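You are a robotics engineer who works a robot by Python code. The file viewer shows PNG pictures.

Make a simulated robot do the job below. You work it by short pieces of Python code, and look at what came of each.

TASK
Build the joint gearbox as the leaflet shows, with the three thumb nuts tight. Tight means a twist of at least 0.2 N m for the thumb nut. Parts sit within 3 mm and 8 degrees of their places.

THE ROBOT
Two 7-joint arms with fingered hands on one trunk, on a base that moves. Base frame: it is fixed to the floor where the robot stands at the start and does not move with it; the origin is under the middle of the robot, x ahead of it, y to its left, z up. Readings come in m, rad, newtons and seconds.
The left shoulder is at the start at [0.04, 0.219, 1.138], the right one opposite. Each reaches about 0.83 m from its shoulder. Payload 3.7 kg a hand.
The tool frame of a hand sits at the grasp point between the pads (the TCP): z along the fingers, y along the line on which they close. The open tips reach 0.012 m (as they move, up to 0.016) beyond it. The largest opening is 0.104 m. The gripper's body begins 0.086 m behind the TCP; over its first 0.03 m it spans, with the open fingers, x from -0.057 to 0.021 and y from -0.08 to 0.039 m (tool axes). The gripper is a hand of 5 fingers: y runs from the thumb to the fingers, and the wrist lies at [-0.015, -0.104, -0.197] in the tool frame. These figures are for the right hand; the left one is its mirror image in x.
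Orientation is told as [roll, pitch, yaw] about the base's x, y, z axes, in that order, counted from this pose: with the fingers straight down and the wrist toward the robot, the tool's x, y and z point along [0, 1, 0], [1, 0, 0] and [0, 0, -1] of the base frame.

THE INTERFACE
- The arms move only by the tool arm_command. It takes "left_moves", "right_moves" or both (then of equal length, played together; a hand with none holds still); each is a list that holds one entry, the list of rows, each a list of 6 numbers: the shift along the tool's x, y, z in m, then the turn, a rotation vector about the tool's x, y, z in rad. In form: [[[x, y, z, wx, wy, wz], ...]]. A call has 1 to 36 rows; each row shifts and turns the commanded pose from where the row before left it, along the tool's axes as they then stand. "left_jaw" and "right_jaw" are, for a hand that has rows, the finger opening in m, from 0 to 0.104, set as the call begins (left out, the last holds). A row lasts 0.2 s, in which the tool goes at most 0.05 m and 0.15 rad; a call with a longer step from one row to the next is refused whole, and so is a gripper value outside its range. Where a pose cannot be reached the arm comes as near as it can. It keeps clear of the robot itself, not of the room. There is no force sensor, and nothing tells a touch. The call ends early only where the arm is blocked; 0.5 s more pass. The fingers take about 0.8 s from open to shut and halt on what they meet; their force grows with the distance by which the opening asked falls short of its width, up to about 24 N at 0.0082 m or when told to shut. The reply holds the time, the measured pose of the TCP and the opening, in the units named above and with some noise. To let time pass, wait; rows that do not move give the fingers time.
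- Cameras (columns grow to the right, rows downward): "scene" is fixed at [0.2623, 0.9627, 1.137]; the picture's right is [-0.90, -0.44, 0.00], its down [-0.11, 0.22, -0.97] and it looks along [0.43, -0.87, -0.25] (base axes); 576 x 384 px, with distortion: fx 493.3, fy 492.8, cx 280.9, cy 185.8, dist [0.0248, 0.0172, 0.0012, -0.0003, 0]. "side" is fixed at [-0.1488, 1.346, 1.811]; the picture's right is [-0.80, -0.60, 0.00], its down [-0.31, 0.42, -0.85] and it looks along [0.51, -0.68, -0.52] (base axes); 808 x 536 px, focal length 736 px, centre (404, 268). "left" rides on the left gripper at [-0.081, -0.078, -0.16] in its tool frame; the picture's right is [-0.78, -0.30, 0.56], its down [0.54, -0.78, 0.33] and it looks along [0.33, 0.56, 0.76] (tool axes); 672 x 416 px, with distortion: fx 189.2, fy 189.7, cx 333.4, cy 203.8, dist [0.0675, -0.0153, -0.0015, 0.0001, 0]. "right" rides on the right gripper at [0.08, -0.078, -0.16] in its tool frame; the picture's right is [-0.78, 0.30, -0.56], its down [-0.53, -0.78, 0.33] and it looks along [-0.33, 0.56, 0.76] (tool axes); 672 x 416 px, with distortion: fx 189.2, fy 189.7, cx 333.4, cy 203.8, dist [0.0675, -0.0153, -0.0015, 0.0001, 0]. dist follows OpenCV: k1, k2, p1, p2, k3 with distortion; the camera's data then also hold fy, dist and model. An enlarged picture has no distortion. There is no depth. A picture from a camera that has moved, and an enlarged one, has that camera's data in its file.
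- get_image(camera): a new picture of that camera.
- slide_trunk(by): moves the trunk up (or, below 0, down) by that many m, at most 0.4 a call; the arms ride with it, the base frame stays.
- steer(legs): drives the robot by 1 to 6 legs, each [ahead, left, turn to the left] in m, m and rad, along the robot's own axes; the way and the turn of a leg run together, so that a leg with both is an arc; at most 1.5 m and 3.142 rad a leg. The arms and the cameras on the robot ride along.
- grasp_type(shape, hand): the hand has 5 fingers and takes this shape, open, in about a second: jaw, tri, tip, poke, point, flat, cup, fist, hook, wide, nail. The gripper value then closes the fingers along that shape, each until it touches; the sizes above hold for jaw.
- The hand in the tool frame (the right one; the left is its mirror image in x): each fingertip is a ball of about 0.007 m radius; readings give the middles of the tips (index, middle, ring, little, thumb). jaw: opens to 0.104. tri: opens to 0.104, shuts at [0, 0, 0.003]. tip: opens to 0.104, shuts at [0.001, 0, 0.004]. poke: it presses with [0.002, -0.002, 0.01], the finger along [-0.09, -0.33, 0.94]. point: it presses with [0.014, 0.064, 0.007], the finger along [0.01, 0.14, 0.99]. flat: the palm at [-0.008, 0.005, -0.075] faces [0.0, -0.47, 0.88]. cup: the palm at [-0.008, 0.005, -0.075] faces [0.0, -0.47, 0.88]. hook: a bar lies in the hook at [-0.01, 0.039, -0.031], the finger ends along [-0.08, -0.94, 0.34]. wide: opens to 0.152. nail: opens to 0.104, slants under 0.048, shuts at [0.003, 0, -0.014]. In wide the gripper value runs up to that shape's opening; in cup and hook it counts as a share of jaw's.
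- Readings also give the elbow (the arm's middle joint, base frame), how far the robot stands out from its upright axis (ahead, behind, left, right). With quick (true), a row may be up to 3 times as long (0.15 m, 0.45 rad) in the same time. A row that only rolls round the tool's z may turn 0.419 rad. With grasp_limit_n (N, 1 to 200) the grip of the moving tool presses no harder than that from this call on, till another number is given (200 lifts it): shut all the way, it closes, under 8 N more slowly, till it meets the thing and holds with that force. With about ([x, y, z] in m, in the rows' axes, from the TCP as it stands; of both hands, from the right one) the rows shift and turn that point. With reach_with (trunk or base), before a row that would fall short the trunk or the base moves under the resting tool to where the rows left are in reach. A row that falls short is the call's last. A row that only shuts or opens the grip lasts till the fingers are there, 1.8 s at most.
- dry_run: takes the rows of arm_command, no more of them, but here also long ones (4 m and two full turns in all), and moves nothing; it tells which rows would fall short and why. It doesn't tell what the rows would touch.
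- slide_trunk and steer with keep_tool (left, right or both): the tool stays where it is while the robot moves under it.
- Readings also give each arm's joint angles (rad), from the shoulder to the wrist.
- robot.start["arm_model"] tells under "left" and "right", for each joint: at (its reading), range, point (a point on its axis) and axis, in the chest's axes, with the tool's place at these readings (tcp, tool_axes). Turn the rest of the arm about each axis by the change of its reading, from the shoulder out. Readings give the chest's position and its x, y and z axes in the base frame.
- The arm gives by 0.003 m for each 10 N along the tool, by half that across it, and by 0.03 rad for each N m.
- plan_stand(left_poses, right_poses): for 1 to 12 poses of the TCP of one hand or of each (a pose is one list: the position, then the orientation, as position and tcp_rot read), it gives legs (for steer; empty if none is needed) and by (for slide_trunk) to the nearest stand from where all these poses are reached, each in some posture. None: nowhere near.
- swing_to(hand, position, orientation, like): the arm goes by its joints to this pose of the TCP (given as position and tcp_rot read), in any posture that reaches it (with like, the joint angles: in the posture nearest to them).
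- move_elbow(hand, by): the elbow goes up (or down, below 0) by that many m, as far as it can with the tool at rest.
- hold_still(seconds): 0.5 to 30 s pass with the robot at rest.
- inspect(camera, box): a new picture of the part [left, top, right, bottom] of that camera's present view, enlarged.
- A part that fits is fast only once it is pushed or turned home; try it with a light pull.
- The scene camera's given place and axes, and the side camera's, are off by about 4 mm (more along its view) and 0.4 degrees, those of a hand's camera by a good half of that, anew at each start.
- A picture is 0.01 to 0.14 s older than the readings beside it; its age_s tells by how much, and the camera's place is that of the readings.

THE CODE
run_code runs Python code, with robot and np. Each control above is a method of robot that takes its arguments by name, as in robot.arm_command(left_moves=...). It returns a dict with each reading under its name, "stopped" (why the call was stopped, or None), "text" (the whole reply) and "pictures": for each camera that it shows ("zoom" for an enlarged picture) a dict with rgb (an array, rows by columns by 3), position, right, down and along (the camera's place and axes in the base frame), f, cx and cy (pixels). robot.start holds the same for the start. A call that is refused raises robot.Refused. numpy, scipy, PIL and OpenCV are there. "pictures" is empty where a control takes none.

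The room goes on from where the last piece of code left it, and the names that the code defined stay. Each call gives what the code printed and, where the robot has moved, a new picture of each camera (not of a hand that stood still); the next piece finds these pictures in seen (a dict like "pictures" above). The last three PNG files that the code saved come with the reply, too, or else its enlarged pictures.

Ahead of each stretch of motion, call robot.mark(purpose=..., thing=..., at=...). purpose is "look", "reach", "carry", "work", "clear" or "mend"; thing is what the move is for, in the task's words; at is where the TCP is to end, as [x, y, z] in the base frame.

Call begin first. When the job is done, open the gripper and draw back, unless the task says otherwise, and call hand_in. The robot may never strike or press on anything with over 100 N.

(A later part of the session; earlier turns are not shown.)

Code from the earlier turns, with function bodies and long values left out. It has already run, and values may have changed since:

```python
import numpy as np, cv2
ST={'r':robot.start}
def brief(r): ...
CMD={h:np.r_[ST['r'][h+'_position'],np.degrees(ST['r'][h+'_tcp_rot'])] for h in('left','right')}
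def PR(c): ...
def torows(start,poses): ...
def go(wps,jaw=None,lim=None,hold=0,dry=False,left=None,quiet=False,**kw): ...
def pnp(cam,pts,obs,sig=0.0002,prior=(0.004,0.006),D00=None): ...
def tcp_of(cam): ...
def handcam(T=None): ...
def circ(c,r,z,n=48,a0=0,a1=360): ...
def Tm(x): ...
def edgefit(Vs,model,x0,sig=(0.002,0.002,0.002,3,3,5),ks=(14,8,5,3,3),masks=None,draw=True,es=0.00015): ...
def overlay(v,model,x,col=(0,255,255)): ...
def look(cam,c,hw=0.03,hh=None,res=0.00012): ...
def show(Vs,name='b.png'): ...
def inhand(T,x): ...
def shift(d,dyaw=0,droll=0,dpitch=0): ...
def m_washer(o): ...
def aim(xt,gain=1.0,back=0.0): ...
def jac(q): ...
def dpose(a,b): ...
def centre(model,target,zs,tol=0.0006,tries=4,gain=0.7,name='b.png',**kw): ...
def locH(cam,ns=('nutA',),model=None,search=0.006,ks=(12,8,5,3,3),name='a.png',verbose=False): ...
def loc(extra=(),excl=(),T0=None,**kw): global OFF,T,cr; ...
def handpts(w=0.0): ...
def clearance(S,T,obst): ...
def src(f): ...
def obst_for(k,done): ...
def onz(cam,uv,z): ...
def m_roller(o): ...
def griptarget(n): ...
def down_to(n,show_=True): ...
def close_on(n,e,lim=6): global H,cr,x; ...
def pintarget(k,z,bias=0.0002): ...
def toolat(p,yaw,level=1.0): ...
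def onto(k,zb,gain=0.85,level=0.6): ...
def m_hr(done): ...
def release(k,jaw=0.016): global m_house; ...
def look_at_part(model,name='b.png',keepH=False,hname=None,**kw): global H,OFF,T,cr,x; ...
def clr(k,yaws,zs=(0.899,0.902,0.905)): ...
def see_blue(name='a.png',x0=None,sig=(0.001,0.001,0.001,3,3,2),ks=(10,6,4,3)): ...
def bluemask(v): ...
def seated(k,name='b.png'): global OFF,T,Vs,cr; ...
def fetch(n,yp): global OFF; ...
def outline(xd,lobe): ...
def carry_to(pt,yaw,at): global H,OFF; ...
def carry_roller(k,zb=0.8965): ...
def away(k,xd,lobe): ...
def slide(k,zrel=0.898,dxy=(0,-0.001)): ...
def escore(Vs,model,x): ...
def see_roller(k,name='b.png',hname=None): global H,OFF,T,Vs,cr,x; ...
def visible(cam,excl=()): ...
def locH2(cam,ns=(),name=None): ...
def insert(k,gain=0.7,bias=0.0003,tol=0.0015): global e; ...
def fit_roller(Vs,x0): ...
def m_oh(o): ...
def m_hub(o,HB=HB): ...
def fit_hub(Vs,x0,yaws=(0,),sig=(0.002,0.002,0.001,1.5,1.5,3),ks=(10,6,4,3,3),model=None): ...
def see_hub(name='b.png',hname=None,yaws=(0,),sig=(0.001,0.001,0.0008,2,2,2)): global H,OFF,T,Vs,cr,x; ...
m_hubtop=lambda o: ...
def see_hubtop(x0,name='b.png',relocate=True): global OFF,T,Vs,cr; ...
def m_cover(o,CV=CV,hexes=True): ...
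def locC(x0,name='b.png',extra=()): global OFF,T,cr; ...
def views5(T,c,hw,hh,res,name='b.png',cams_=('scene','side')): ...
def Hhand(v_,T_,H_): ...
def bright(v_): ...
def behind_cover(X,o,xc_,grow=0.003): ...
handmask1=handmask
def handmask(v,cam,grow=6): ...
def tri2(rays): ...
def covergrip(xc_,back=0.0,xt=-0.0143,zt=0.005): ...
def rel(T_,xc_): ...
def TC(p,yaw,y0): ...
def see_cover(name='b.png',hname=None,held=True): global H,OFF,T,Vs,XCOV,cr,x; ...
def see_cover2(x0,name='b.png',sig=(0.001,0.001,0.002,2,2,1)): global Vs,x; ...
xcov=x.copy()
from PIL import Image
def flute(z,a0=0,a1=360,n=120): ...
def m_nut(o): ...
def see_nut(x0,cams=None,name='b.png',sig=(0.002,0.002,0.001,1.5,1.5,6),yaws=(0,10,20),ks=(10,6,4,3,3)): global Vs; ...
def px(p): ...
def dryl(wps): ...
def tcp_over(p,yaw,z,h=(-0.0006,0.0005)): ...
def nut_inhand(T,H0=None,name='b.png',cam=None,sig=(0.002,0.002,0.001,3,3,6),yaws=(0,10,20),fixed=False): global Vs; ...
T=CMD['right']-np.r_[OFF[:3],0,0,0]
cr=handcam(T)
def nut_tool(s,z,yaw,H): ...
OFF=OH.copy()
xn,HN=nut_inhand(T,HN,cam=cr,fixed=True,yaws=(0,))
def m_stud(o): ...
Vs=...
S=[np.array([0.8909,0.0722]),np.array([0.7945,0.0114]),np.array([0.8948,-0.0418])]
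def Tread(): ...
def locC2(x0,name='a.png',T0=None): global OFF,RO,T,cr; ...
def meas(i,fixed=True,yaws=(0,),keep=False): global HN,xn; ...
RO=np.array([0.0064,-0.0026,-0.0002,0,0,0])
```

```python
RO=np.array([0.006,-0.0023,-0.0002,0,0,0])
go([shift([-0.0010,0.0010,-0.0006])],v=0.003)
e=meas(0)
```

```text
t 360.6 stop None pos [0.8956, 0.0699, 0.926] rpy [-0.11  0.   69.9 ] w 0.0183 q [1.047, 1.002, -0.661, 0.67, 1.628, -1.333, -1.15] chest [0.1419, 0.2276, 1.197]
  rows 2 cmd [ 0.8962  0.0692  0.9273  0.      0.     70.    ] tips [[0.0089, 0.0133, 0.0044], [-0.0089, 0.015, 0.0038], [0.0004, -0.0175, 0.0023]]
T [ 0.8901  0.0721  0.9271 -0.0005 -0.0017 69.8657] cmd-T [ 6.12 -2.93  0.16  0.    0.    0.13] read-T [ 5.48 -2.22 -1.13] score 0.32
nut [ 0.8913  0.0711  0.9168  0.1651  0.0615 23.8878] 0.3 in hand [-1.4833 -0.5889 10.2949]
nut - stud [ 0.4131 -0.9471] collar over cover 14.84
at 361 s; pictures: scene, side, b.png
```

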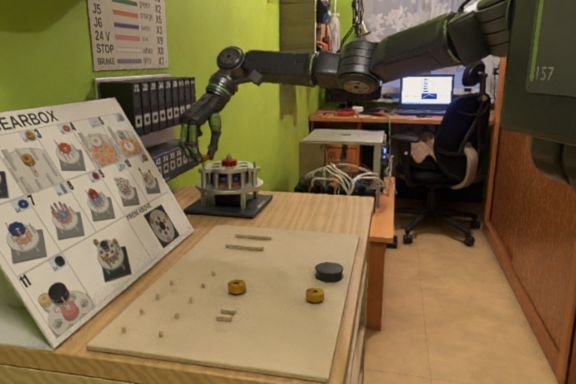

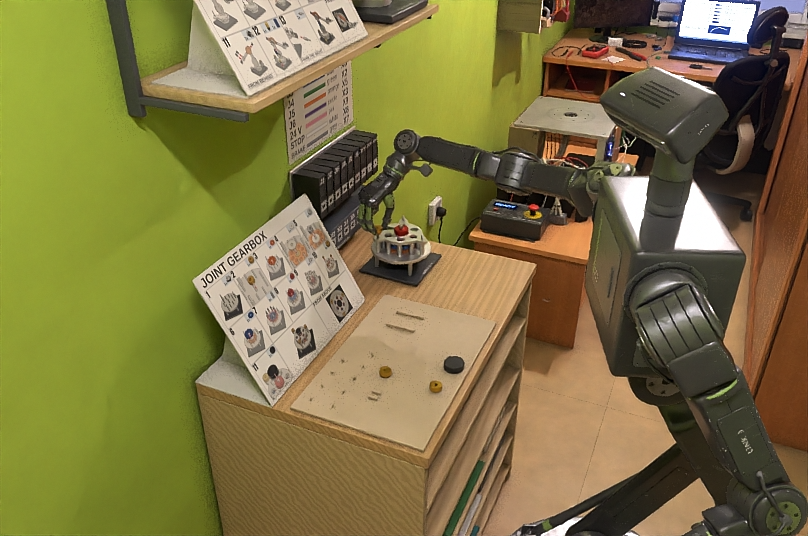

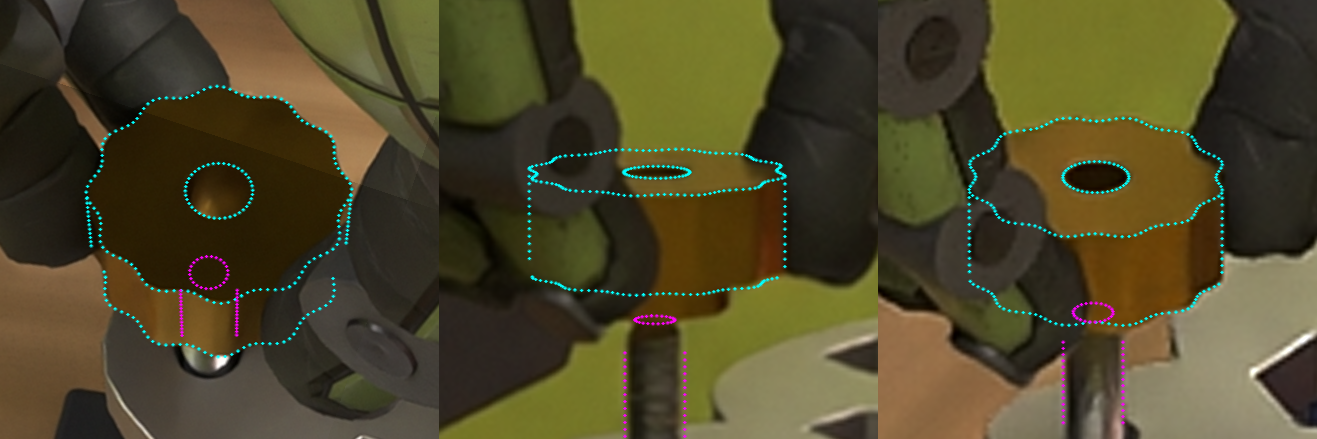

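```python
a=shift([-0.0002,0.0007,-0.0004]); b=a.copy(); b[2]-=0.004
go([(a,0.001),(b,0.002)],v=0.002,blend=0.0003)
e=meas(0)
```

```text
t 361.6 stop None pos [0.895, 0.0708, 0.9224] rpy [-0.06  0.   69.9 ] w 0.0188 q [1.037, 0.998, -0.658, 0.667, 1.632, -1.326, -1.157] chest [0.142, 0.2278, 1.197]
  rows 5 cmd [ 0.896   0.0699  0.9229  0.      0.     70.    ] tips [[0.0089, 0.0133, 0.0044], [-0.0089, 0.015, 0.0038], [0.0004, -0.0175, 0.0023]]
T [ 0.8896  0.0726  0.9225  0.0272 -0.0048 69.9006] cmd-T [ 6.45 -2.73  0.41 -0.03  0.    0.1 ] read-T [ 5.4  -1.82 -0.08] score 0.32
nut [ 0.8906  0.0716  0.9128  0.2004  0.7386 22.9187] 0.25 in hand [-1.2813 -0.6362  9.6476]
nut - stud [-0.32  -0.419] collar over cover 10.83
at 362 s; pictures: scene, right, side, b.png
```

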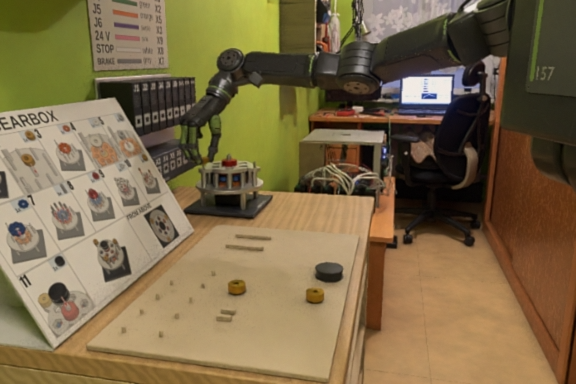

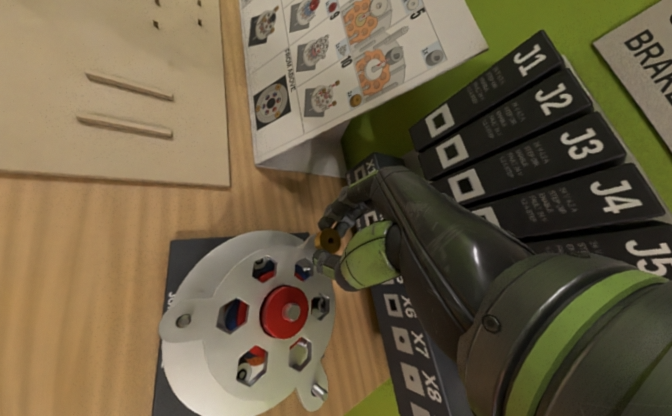

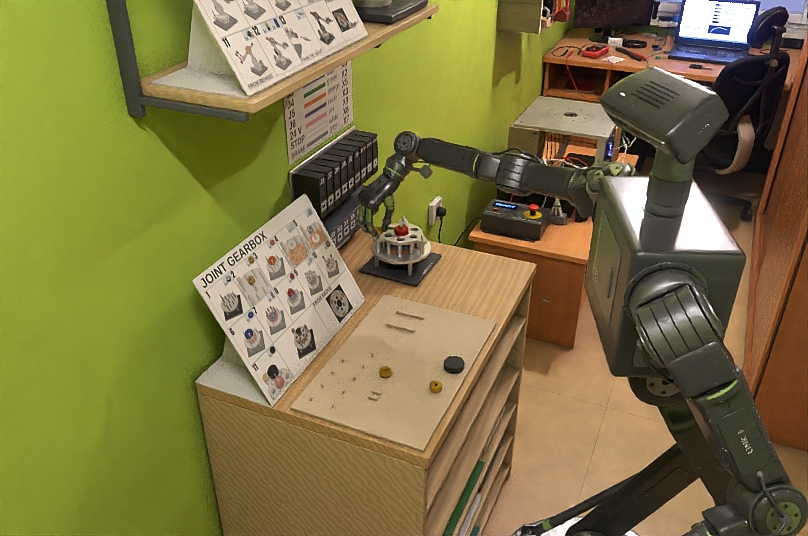

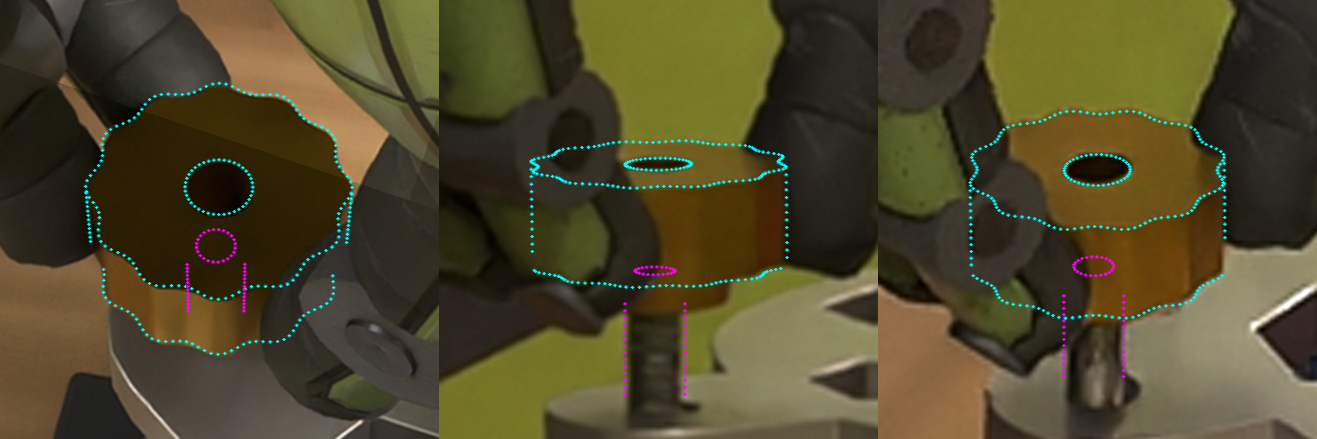

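```python
go([shift([0.0002,0.0001,-0.004])],v=0.002)
e=meas(0)
```

```text
t 362.6 stop None pos [0.8957, 0.0705, 0.9181] rpy [-0.06  0.   69.96] w 0.0183 q [1.035, 0.991, -0.656, 0.651, 1.632, -1.321, -1.169] chest [0.1418, 0.2278, 1.197]
  rows 4 cmd [ 0.8962  0.07    0.9189  0.      0.     70.    ] tips [[0.0077, 0.0151, 0.0038], [-0.0089, 0.015, 0.0038], [0.0006, -0.0174, 0.0032]]
T [ 0.8899  0.0727  0.918   0.0688  0.0053 69.942 ] cmd-T [ 6.32 -2.74  0.87 -0.07 -0.01  0.06] read-T [ 5.77 -2.23  0.08] score 0.31
nut [ 0.8907  0.0718  0.9082  0.6412  0.3962 22.5215] 0.32 in hand [-0.9963 -0.5753  9.8629]
nut - stud [-0.2438 -0.1515] collar over cover 6.16
at 363 s; pictures: scene, right, side, b.png
```

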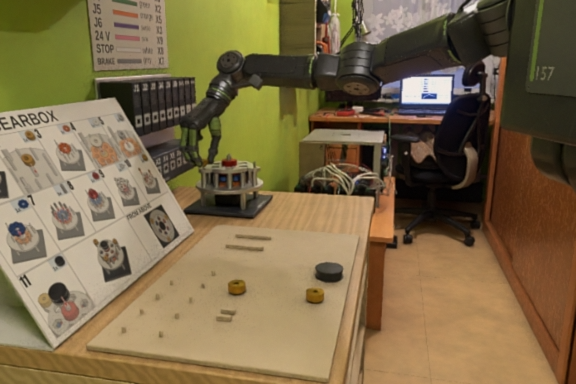

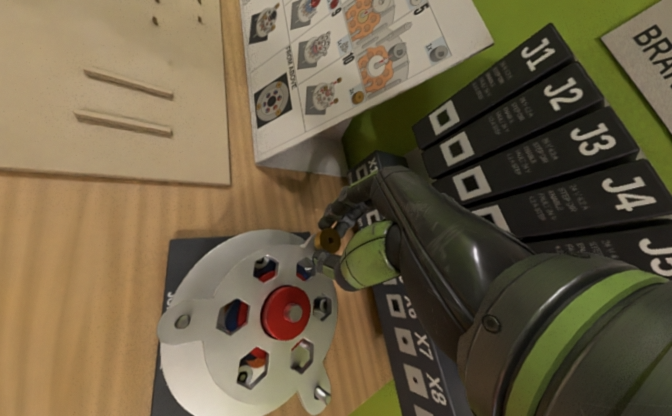

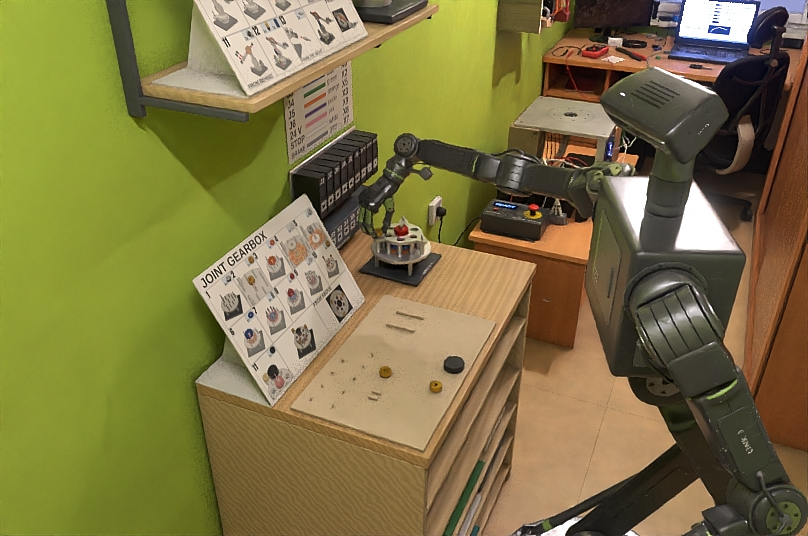

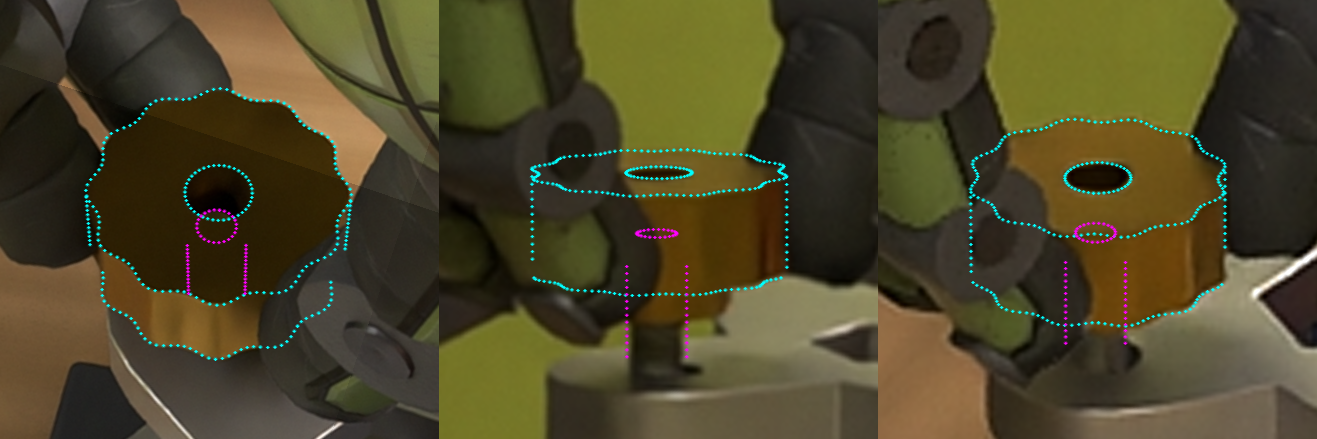

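```python
go([shift([0.0001,0.0,-0.0045])],v=0.002)
e=meas(0)
```

```text
t 363.6 stop None pos [0.8953, 0.0709, 0.9164] rpy [-0.11 -0.29 69.84] w 0.0186 q [1.03, 0.988, -0.654, 0.646, 1.634, -1.316, -1.178] chest [0.1412, 0.2295, 1.1978]
  rows 4 cmd [ 0.8963  0.07    0.9144  0.      0.     70.    ] tips [[0.0077, 0.0151, 0.0038], [-0.0089, 0.015, 0.0038], [0.0011, -0.0172, 0.0032]]
T [ 0.89    0.0728  0.9157 -0.0086 -0.0943 69.8663] cmd-T [ 6.32 -2.81 -1.26  0.01  0.09  0.13] read-T [ 5.28 -1.89  0.75] score 0.31
nut [ 0.8907  0.0723  0.906   0.0569 -0.2082 20.7223] 0.31 in hand [-0.8508 -0.2687  9.658 ]
nut - stud [-0.1634  0.2638] collar over cover 3.99
at 364 s; pictures: scene, side, b.png
```

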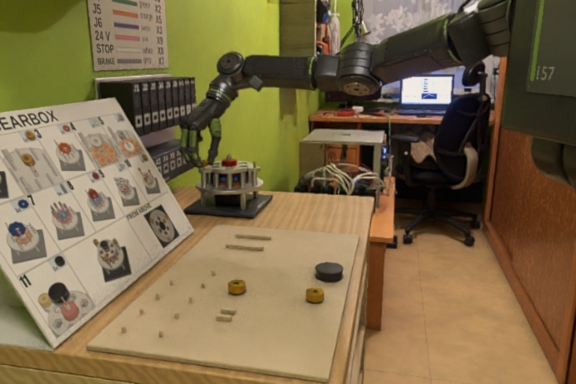

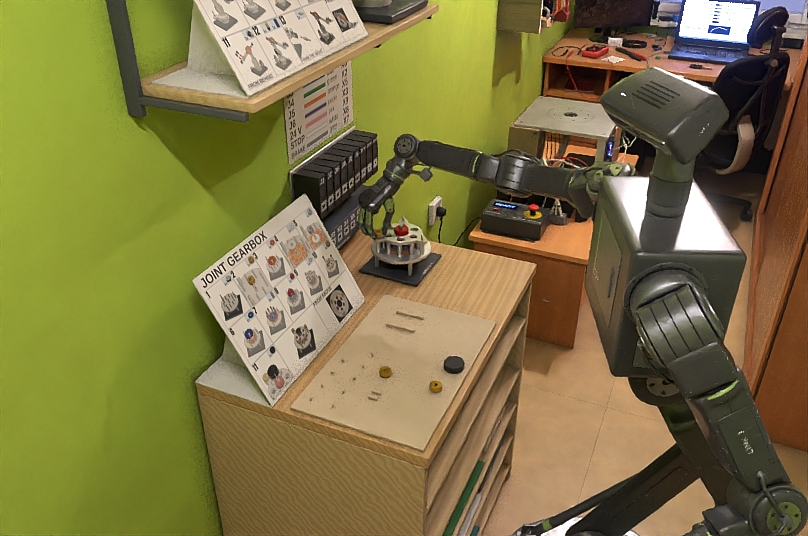

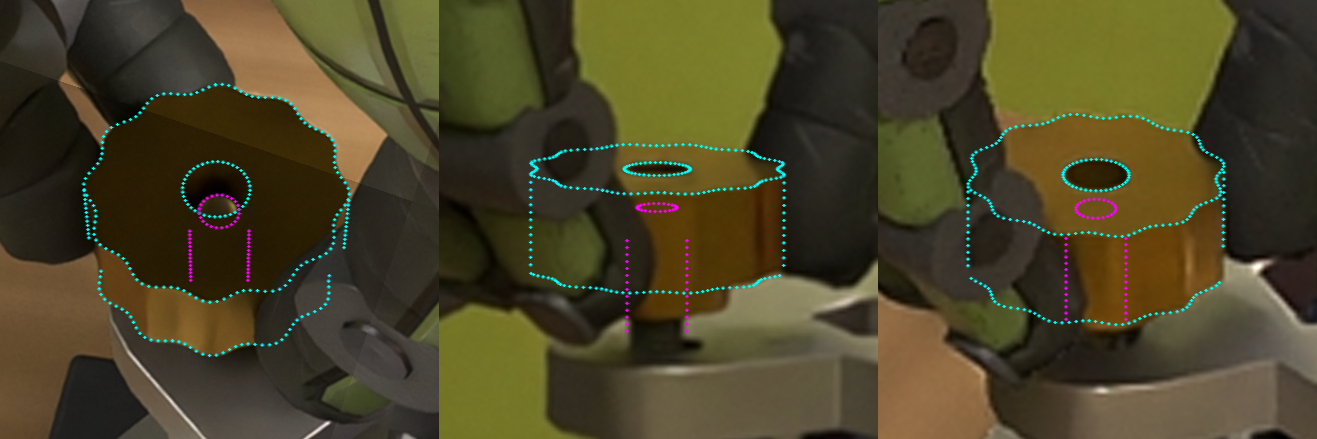

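```python
robot.mark(purpose='work',thing='thumb nut',at=[S[0][0],S[0][1],0.914])
def arc(y1,h,dz=0.0,dxy=(0,0),w=8.0):
    "poses that turn the tool about the tool point h to yaw y1"
    c=CMD['right']; _,R=PR(c); ax=c[:3]+R@np.array([h[0],h[1],0]); D=y1-c[5]
    n=max(2,int(np.ceil(abs(D)/w))+1); sp=np.ones(n); sp[0]=sp[-1]=0.5; t=np.cumsum(sp)/sp.sum(); ps=[]
    for u in t:
        q=c.copy(); q[5]=c[5]+D*u; _,R=PR(q); q[:3]=ax+np.r_[dxy[0],dxy[1],dz]*u-R@np.array([h[0],h[1],0]); ps.append(q)
    return np.array(ps)
def play(ps,jaw=None,lim=None,hold=0,pre=0,quiet=False,**kw):
    rows=[[0.0]*6]*pre+torows(CMD['right'],ps)+[[0.0]*6]*hold
    a=dict(right_moves=[rows],**kw)
    if jaw is not None: a['right_jaw']=float(jaw)
    if lim is not None: a['grasp_limit_n']=lim
    r=robot.arm_command(**a); CMD['right']=np.array(ps[-1]).copy(); ST['r']=r
    if not quiet or r['stopped']: brief(r); print('  rows',len(rows),'cmd',CMD['right'],'tips',np.array(r['right_fingertips'])[[0,1,4]].tolist())
    return r
ps=arc(-55,HN[0],dz=0.0002)
print(robot.dry_run(right_moves=[torows(CMD['right'],ps)])['text'].split('\n')[0])
play(ps)
e=meas(0,yaws=(0,10,20),keep=True)
```

```text
every row is in reach
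t 367.4 stop None pos [0.8975, 0.0716, 0.9148] rpy [  0.11  -0.11 -55.06] w 0.0192 q [1.007, 0.887, -0.836, 1.112, 0.487, -1.676, 1.574] chest [0.1414, 0.2283, 1.1983]
  rows 17 cmd [  0.8979   0.0697   0.9146   0.       0.     -55.    ] tips [[0.0077, 0.0151, 0.0038], [-0.0088, 0.0151, 0.0032], [0.0011, -0.0172, 0.0032]]
T [  0.8911   0.0726   0.9157   0.055   -0.1528 -55.0276] cmd-T [ 6.77 -2.89 -1.06 -0.06  0.15  0.03] read-T [ 6.36 -1.01 -0.85] score 0.13
nut [   0.8904    0.0723    0.906     0.1392   -0.4318 -102.1718] 0.37 in hand [-0.736  -0.1976  9.6624]
nut - stud [-0.4564  0.3295] collar over cover 3.99
at 367 s; pictures: scene, right, side, a.png, b.png
```

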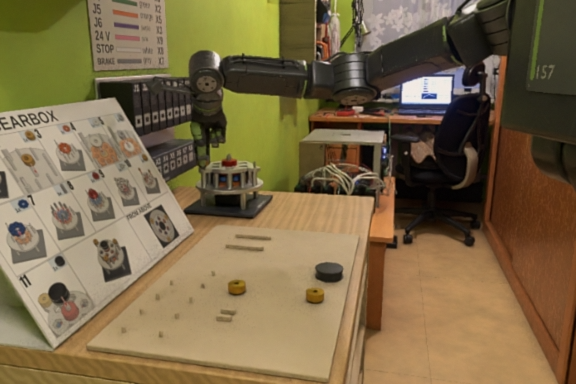

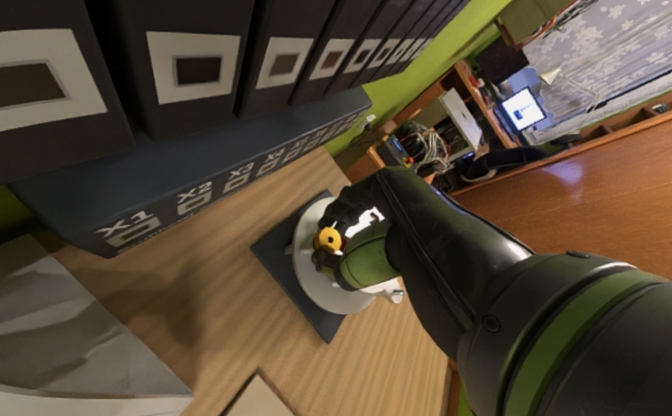

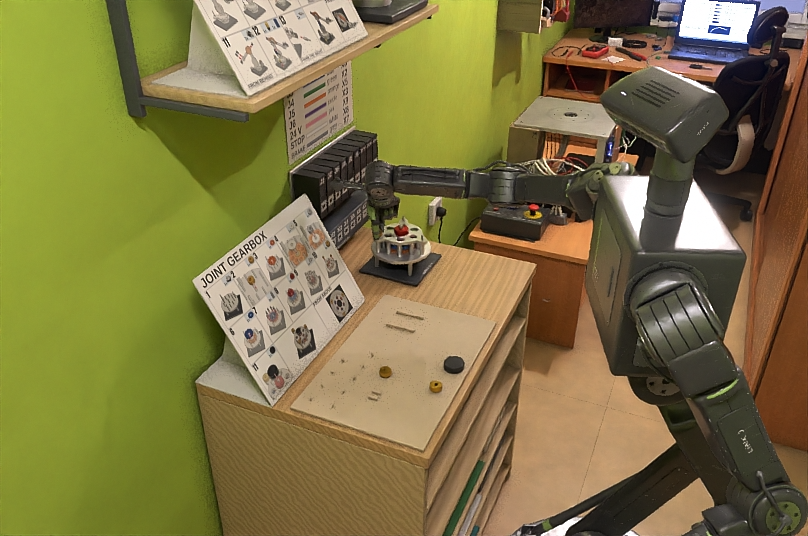

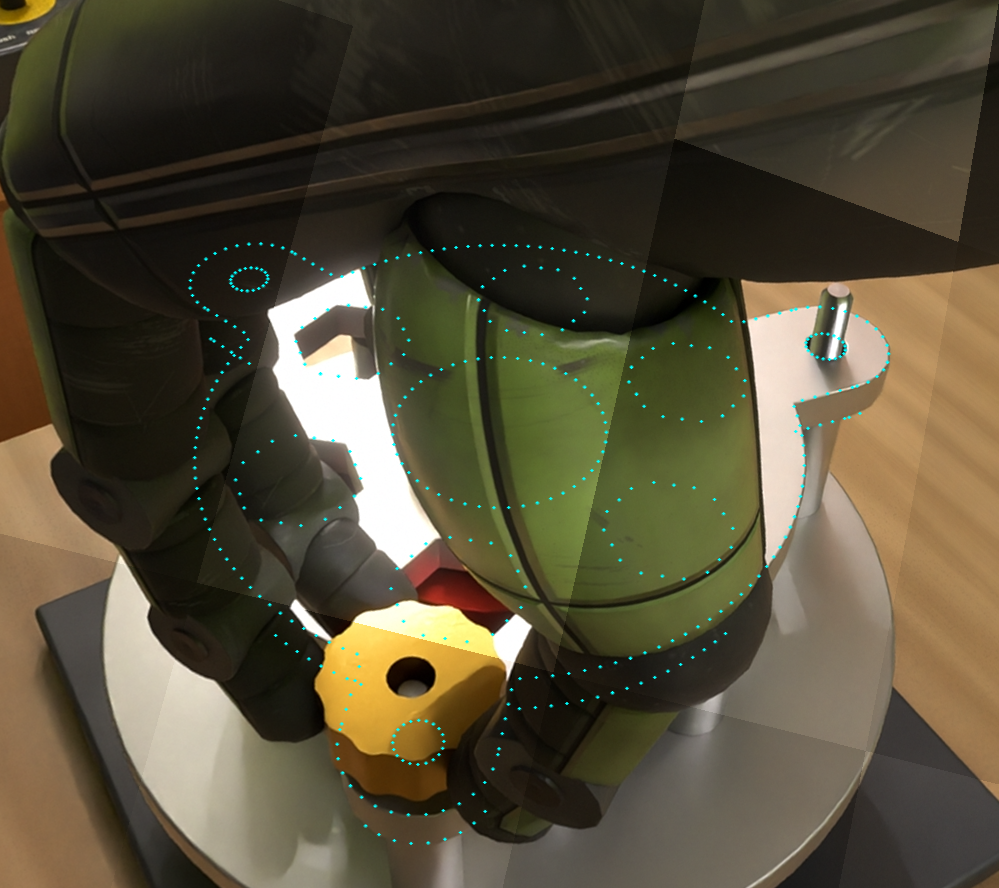

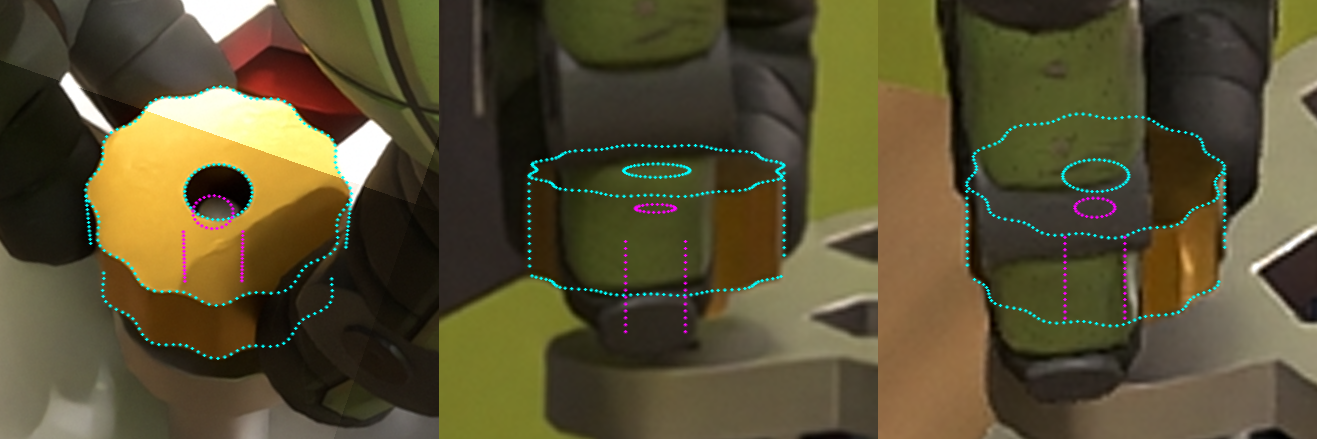

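```python
z1=robot.inspect(camera='side',box=[300,232,360,280])['pictures']['zoom']['rgb']
z2=robot.inspect(camera='scene',box=[125,160,185,205])['pictures']['zoom']['rgb']
W=Image.new('RGB',(1400,540))
W.paste(Image.fromarray(z1),(0,0)); W.paste(Image.fromarray(z2),(810,0)); W.save('now.png')
```

```text
at 367 s; pictures: now.png
```

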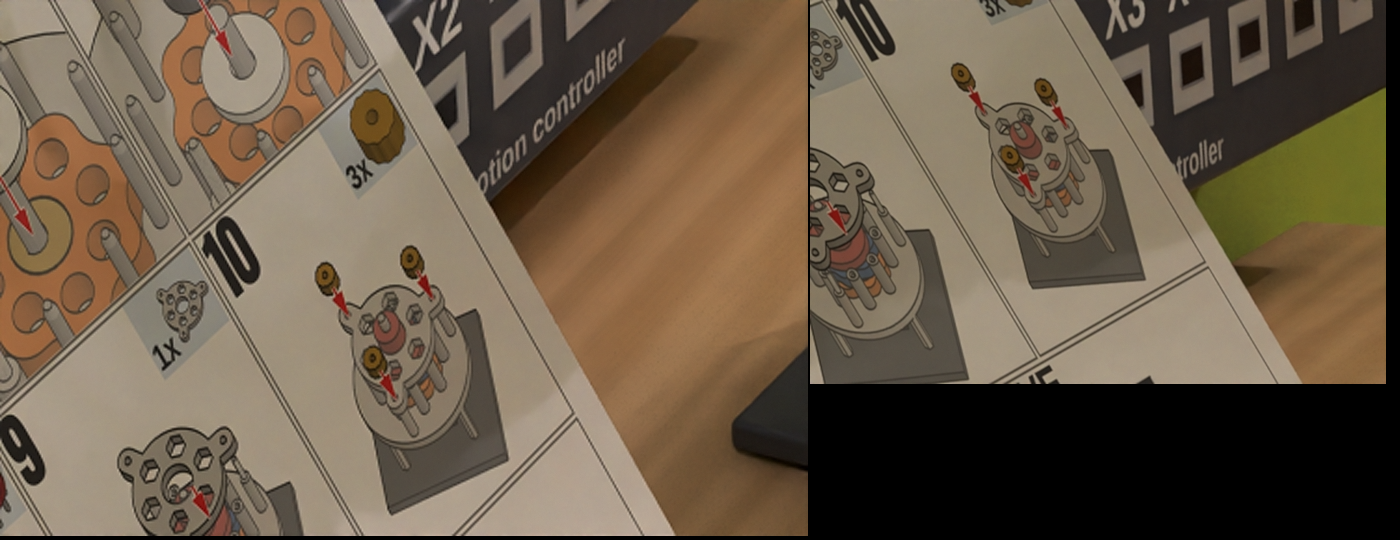

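```python
def roll_to(y1,h,first=None,jaw=None,lim=None,w=16.0,pre=0,quiet=False,dryrun=False,hold=0):
    "optional still rows, an optional small shift (base axes), then pure rolls about the tool point h"
    c=CMD['right'].copy(); rows=[[0.0]*6]*pre; _,R=PR(c); hv=np.array([h[0],h[1],0.0])
    if first is not None: rows=rows+[list(map(float,R.T@np.array(first)))+[0.0]*3]; c[:3]+=first
    D=y1-c[5]; n=max(2,int(np.ceil(abs(D)/w))+1); sp=np.ones(n); sp[0]=sp[-1]=0.5
    rows=rows+[[0.0,0,0,0,0,float(-np.radians(D*u/sp.sum()))] for u in sp]+[[0.0]*6]*hold
    ax=c[:3]+R@hv; c[5]=y1; _,R=PR(c); c[:3]=ax-R@hv
    a=dict(right_moves=[rows],about=hv.tolist())
    if dryrun: return robot.dry_run(**a)['text'].split('\n')[0]
    if jaw is not None: a['right_jaw']=float(jaw)
    if lim is not None: a['grasp_limit_n']=lim
    r=robot.arm_command(**a); CMD['right']=c; ST['r']=r
    if not quiet or r['stopped']: brief(r); print('  rows',len(rows),'cmd',CMD['right'],'tips',np.array(r['right_fingertips'])[[0,1,4]].tolist())
    return r
hN=(-0.0008,-0.0001)
print(roll_to(70,hN,first=[0,0,0.0025],dryrun=True))
xprev=xn.copy()
roll_to(70,hN,first=[0,0,0.0025],jaw=0.036)
v=locC2(xcov,None); HN=inhand(T,xprev)
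e=meas(0,yaws=(0,10,20))
```

```text
every row is in reach
t 369.7 stop None pos [0.8965, 0.0712, 0.9163] rpy [ 0.23 -0.11 70.07] w 0.0365 q [1.047, 0.995, -0.695, 0.641, 1.665, -1.314, -1.18] chest [0.1424, 0.2291, 1.1973]
  rows 10 cmd [ 0.8965  0.0697  0.9171  0.      0.     70.    ] tips [[0.0089, 0.025, 0.0043], [-0.0092, 0.0261, 0.0042], [0.0005, -0.0259, 0.0033]]
T [ 0.8898  0.0726  0.9167  0.215  -0.0383 70.0884] cmd-T [ 6.65 -2.92  0.4  -0.21  0.04 -0.09] read-T [ 6.67 -1.42 -0.39] score 0.3
T [ 0.8898  0.0726  0.9167  0.205  -0.0372 70.0704] cmd-T [ 6.63 -2.92  0.4  -0.2   0.04 -0.07] read-T [ 6.66 -1.43 -0.39] score 0.3
nut [   0.8906    0.0722    0.9057    0.1142   -0.1686 -101.1341] 0.4 in hand [-0.9357 -0.181  10.9984]
nut - stud [-0.275   0.1576] collar over cover 3.68
at 370 s; pictures: scene, right, side, b.png
```

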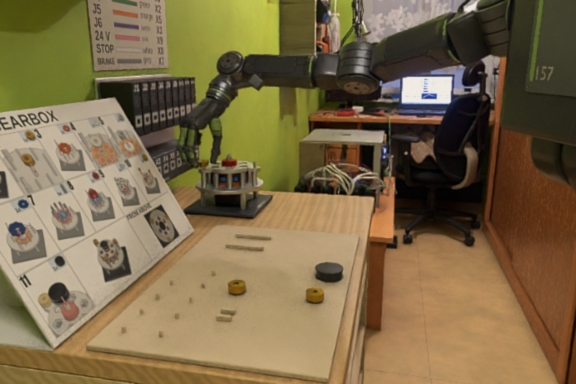

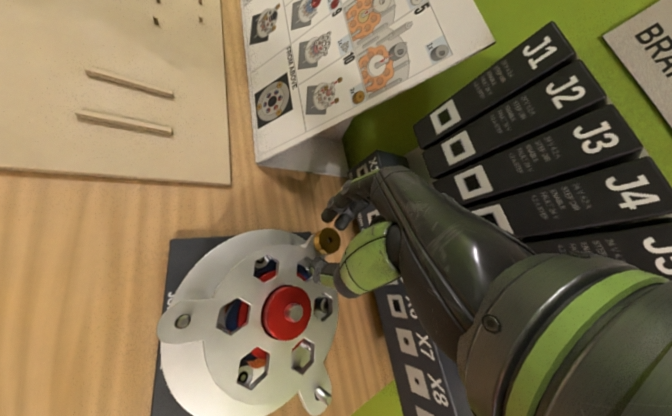

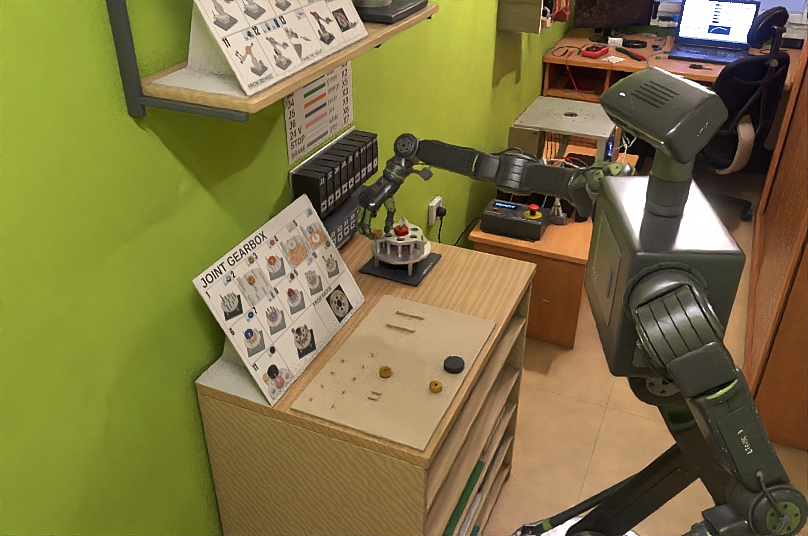

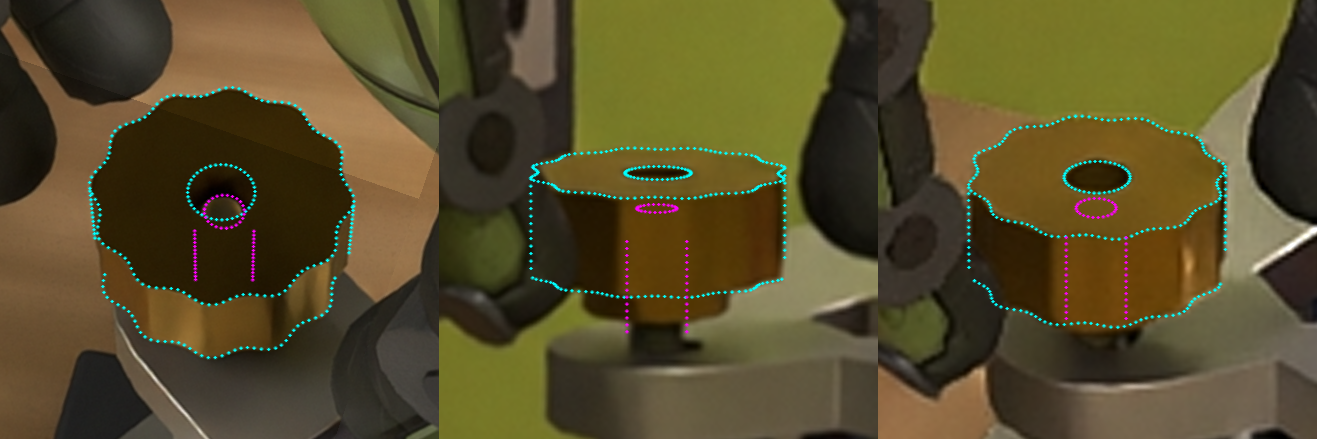

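```python
def stroke(y_hi,y_lo,lim=10,dz=-0.00035,w=20,back=True,jaw=0.034,wb=22):
    r=roll_to(y_lo,hN,pre=1,jaw=0.0,lim=lim,w=w,quiet=True)
    print('t',round(r['t'],1),'end',r['right_position'],np.degrees(r['right_tcp_rot']).round(1),r['right_gripper_width'],r['stopped'])
    if r['stopped'] or not back: return r
    r=roll_to(y_hi,hN,first=[0,0,dz],jaw=jaw,w=wb,quiet=True)
    print('t',round(r['t'],1),'back',r['right_position'],np.degrees(r['right_tcp_rot']).round(1),r['right_gripper_width'],r['stopped'])
    return r
def free_meas(i):
    global HN
    x=xn.copy(); locC2(xcov,None); HN=inhand(T,x); return meas(i,yaws=(0,10,20))
r=stroke(70,-55)
e=free_meas(0)
```

```text
t 372.5 end [0.898, 0.0708, 0.9172] [  0.1  -0.1 -55.2] 0.0181 None
t 375.4 back [0.8962, 0.0705, 0.9146] [ 0.1  0.  70.1] 0.0338 None
T [ 0.8896  0.0727  0.9151  0.0639  0.115  70.1461] cmd-T [ 6.88 -2.99  1.67 -0.06 -0.11 -0.15] read-T [ 6.6  -2.19 -0.47] score 0.3
T [ 0.8896  0.0727  0.9151  0.0747  0.1201 70.1431] cmd-T [ 6.88 -2.99  1.63 -0.07 -0.12 -0.14] read-T [ 6.61 -2.19 -0.51] score 0.3
nut [  0.8907   0.0721   0.9053   0.1707  -0.2391 -97.4803] 0.38 in hand [-1.2397 -0.1703  9.7648]
nut - stud [-0.2176  0.0931] collar over cover 3.34
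at 375 s; pictures: scene, side, b.png
```

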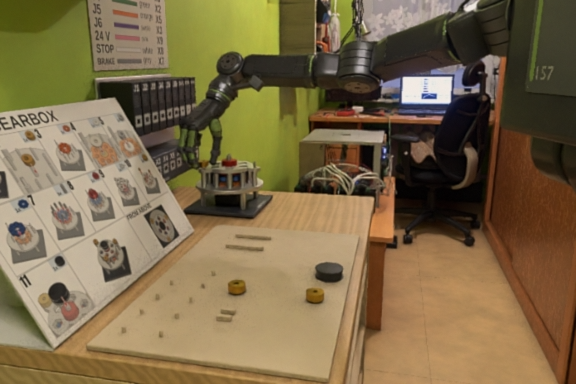

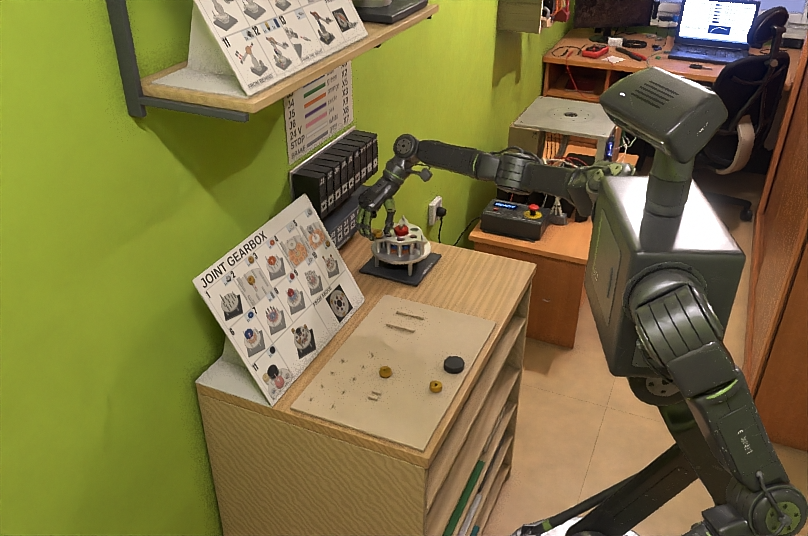

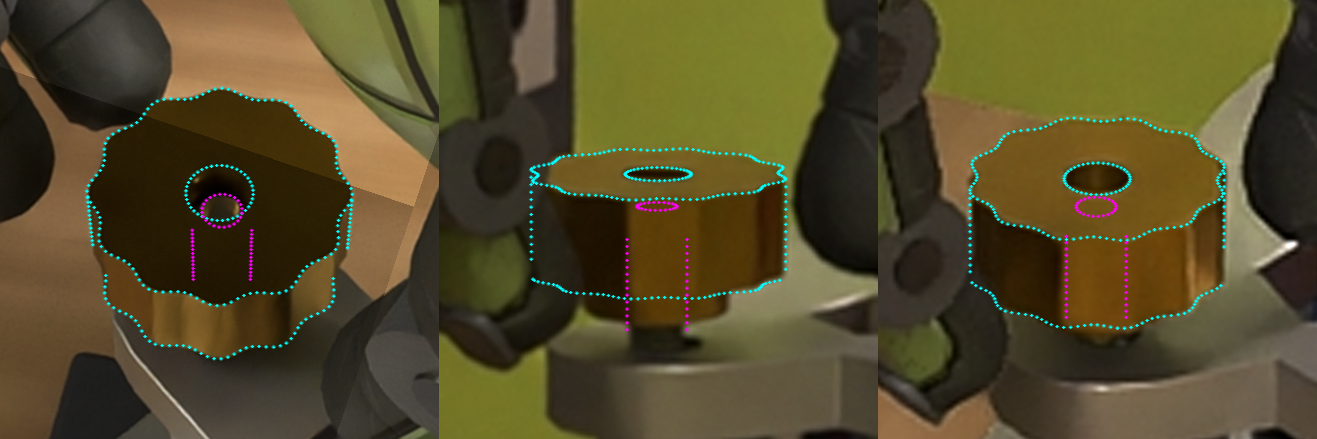

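```python
for k in range(8):
    r=stroke(70,-55,dz=-0.00017)
    if r['stopped']: break
    if k in (3,): e=free_meas(0)
e=free_meas(0)
```

```text
t 378.6 end [0.8973, 0.0717, 0.9168] [  0.   -0.1 -55.2] 0.0173 None
t 381.5 back [0.8958, 0.0711, 0.9149] [-0.1  0.1 70.1] 0.0339 None
t 384.1 end [0.8987, 0.0711, 0.9155] [  0.   -0.1 -55.2] 0.0165 None
t 386.9 back [0.8958, 0.0721, 0.9147] [ 0.1 -0.3 70.1] 0.0348 None
t 390.0 end [0.8974, 0.0724, 0.9172] [  0.3   0.1 -55.1] 0.0167 None
t 392.9 back [0.8958, 0.0708, 0.9166] [-0.2 -0.2 69.9] 0.0348 None
t 396.0 end [0.8979, 0.0721, 0.9164] [  0.3  -0.2 -55.2] 0.0173 None
t 398.8 back [0.8961, 0.0707, 0.9147] [ 0.3 -0.1 69.8] 0.0346 None
T [ 0.8903  0.0728  0.9152  0.2805  0.0019 69.8153] cmd-T [ 6.16 -3.08  0.87 -0.28 -0.    0.18] read-T [ 5.79 -2.09 -0.49] score 0.3
T [ 0.8903  0.0728  0.9152  0.2847 -0.0012 69.8204] cmd-T [ 6.18 -3.07  0.83 -0.28  0.    0.18] read-T [ 5.8  -2.07 -0.53] score 0.3
nut [  0.8906   0.0721   0.904   -0.0171  -0.3509 -70.7037] 0.39 in hand [-0.6025 -0.4888 11.1979]
nut - stud [-0.2595  0.1273] collar over cover 2.03
t 401.9 end [0.8975, 0.0721, 0.9128] [  0.   -0.2 -55.2] 0.0189 None
t 404.9 back [0.8963, 0.0722, 0.9163] [ 0.1 -0.2 69.8] 0.034 None
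t 407.6 end [0.8968, 0.0695, 0.916] [  0.   -0.3 -55.2] 0.0175 None
t 410.5 back [0.8967, 0.0712, 0.9147] [-0.1  0.1 69.8] 0.035 None
t 413.6 end [0.8971, 0.0718, 0.9154] [  0.3  -0.1 -55.4] 0.0185 None
t 416.5 back [0.8973, 0.0732, 0.917] [ 0.1 -0.5 69.9] 0.0332 None
t 419.1 end [0.8983, 0.0703, 0.9156] [  0.4   0.1 -55.3] 0.0163 None
t 422.0 back [0.8977, 0.0728, 0.9168] [ 0.3  0.1 70.1] 0.0329 None
T [ 0.8909  0.0736  0.9155  0.2582  0.1099 70.0368] cmd-T [ 5.6  -3.92 -0.13 -0.26 -0.11 -0.04] read-T [ 6.83 -0.82  1.29] score 0.31
T [ 0.8909  0.0736  0.9155  0.2298  0.0877 70.0344] cmd-T [ 5.58 -3.93 -0.09 -0.23 -0.09 -0.03] read-T [ 6.81 -0.83  1.33] score 0.31
nut [  0.8907   0.0721   0.9027  -0.0487  -0.3091 -42.2525] 0.42 in hand [-0.3435 -1.4633 12.7737]
nut - stud [-0.2418  0.139 ] collar over cover 0.69
at 422 s; pictures: scene, side, b.png
```

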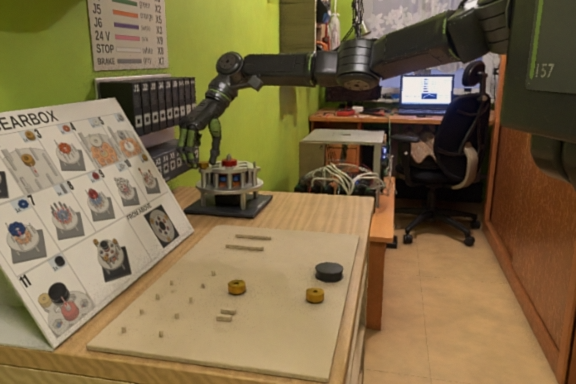

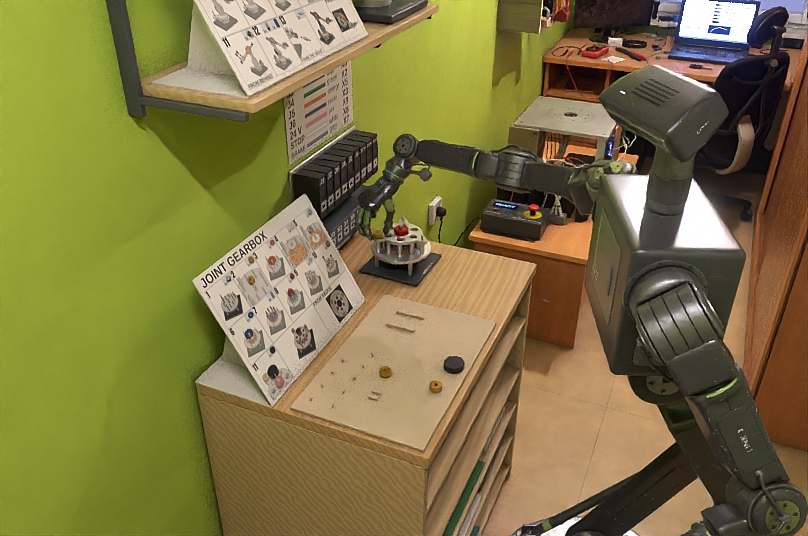

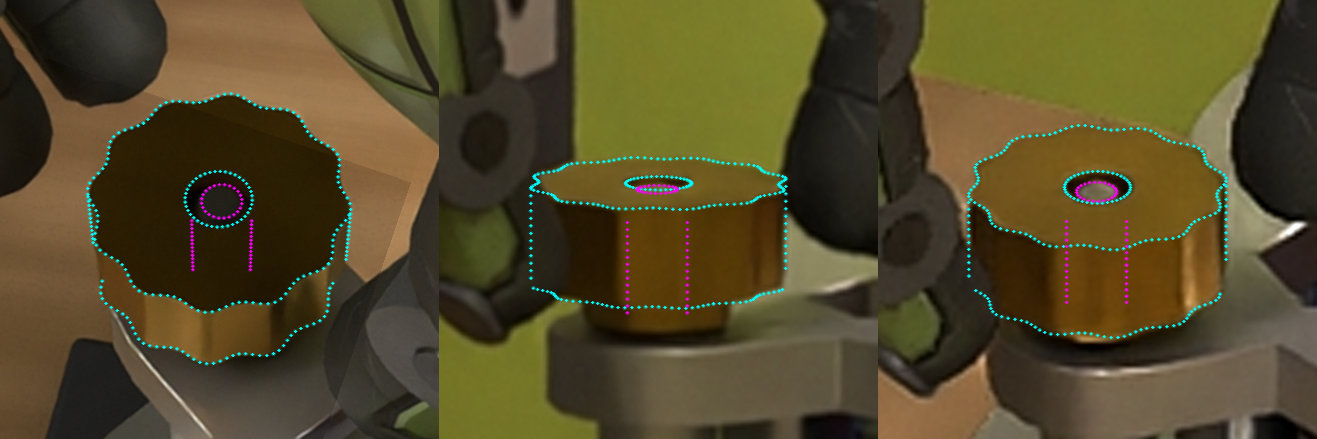

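```python
r=stroke(70,-55,dz=-0.0002)
e=free_meas(0)
```

```text
t 425.2 end [0.8966, 0.0696, 0.9156] [  0.6  -0.3 -55.1] 0.0161 None
t 428.2 back [0.8951, 0.0693, 0.915] [ 0.2 -0.5 69.7] 0.0329 None
T [ 0.8895  0.072   0.9141  0.1331 -0.1976 69.6264] cmd-T [ 7.   -2.32  1.05 -0.13  0.2   0.37] read-T [ 5.63 -2.72  0.87] score 0.3
T [ 0.8895  0.072   0.9141  0.1389 -0.2071 69.6301] cmd-T [ 7.   -2.31  1.05 -0.14  0.21  0.37] read-T [ 5.62 -2.71  0.87] score 0.3
nut [  0.8907   0.0721   0.9024  -0.23    -0.4119 -12.6497] 0.4 in hand [-1.1323  0.4775 11.7781]
nut - stud [-0.207   0.1147] collar over cover 0.35
at 428 s; pictures: scene, side, b.png
```

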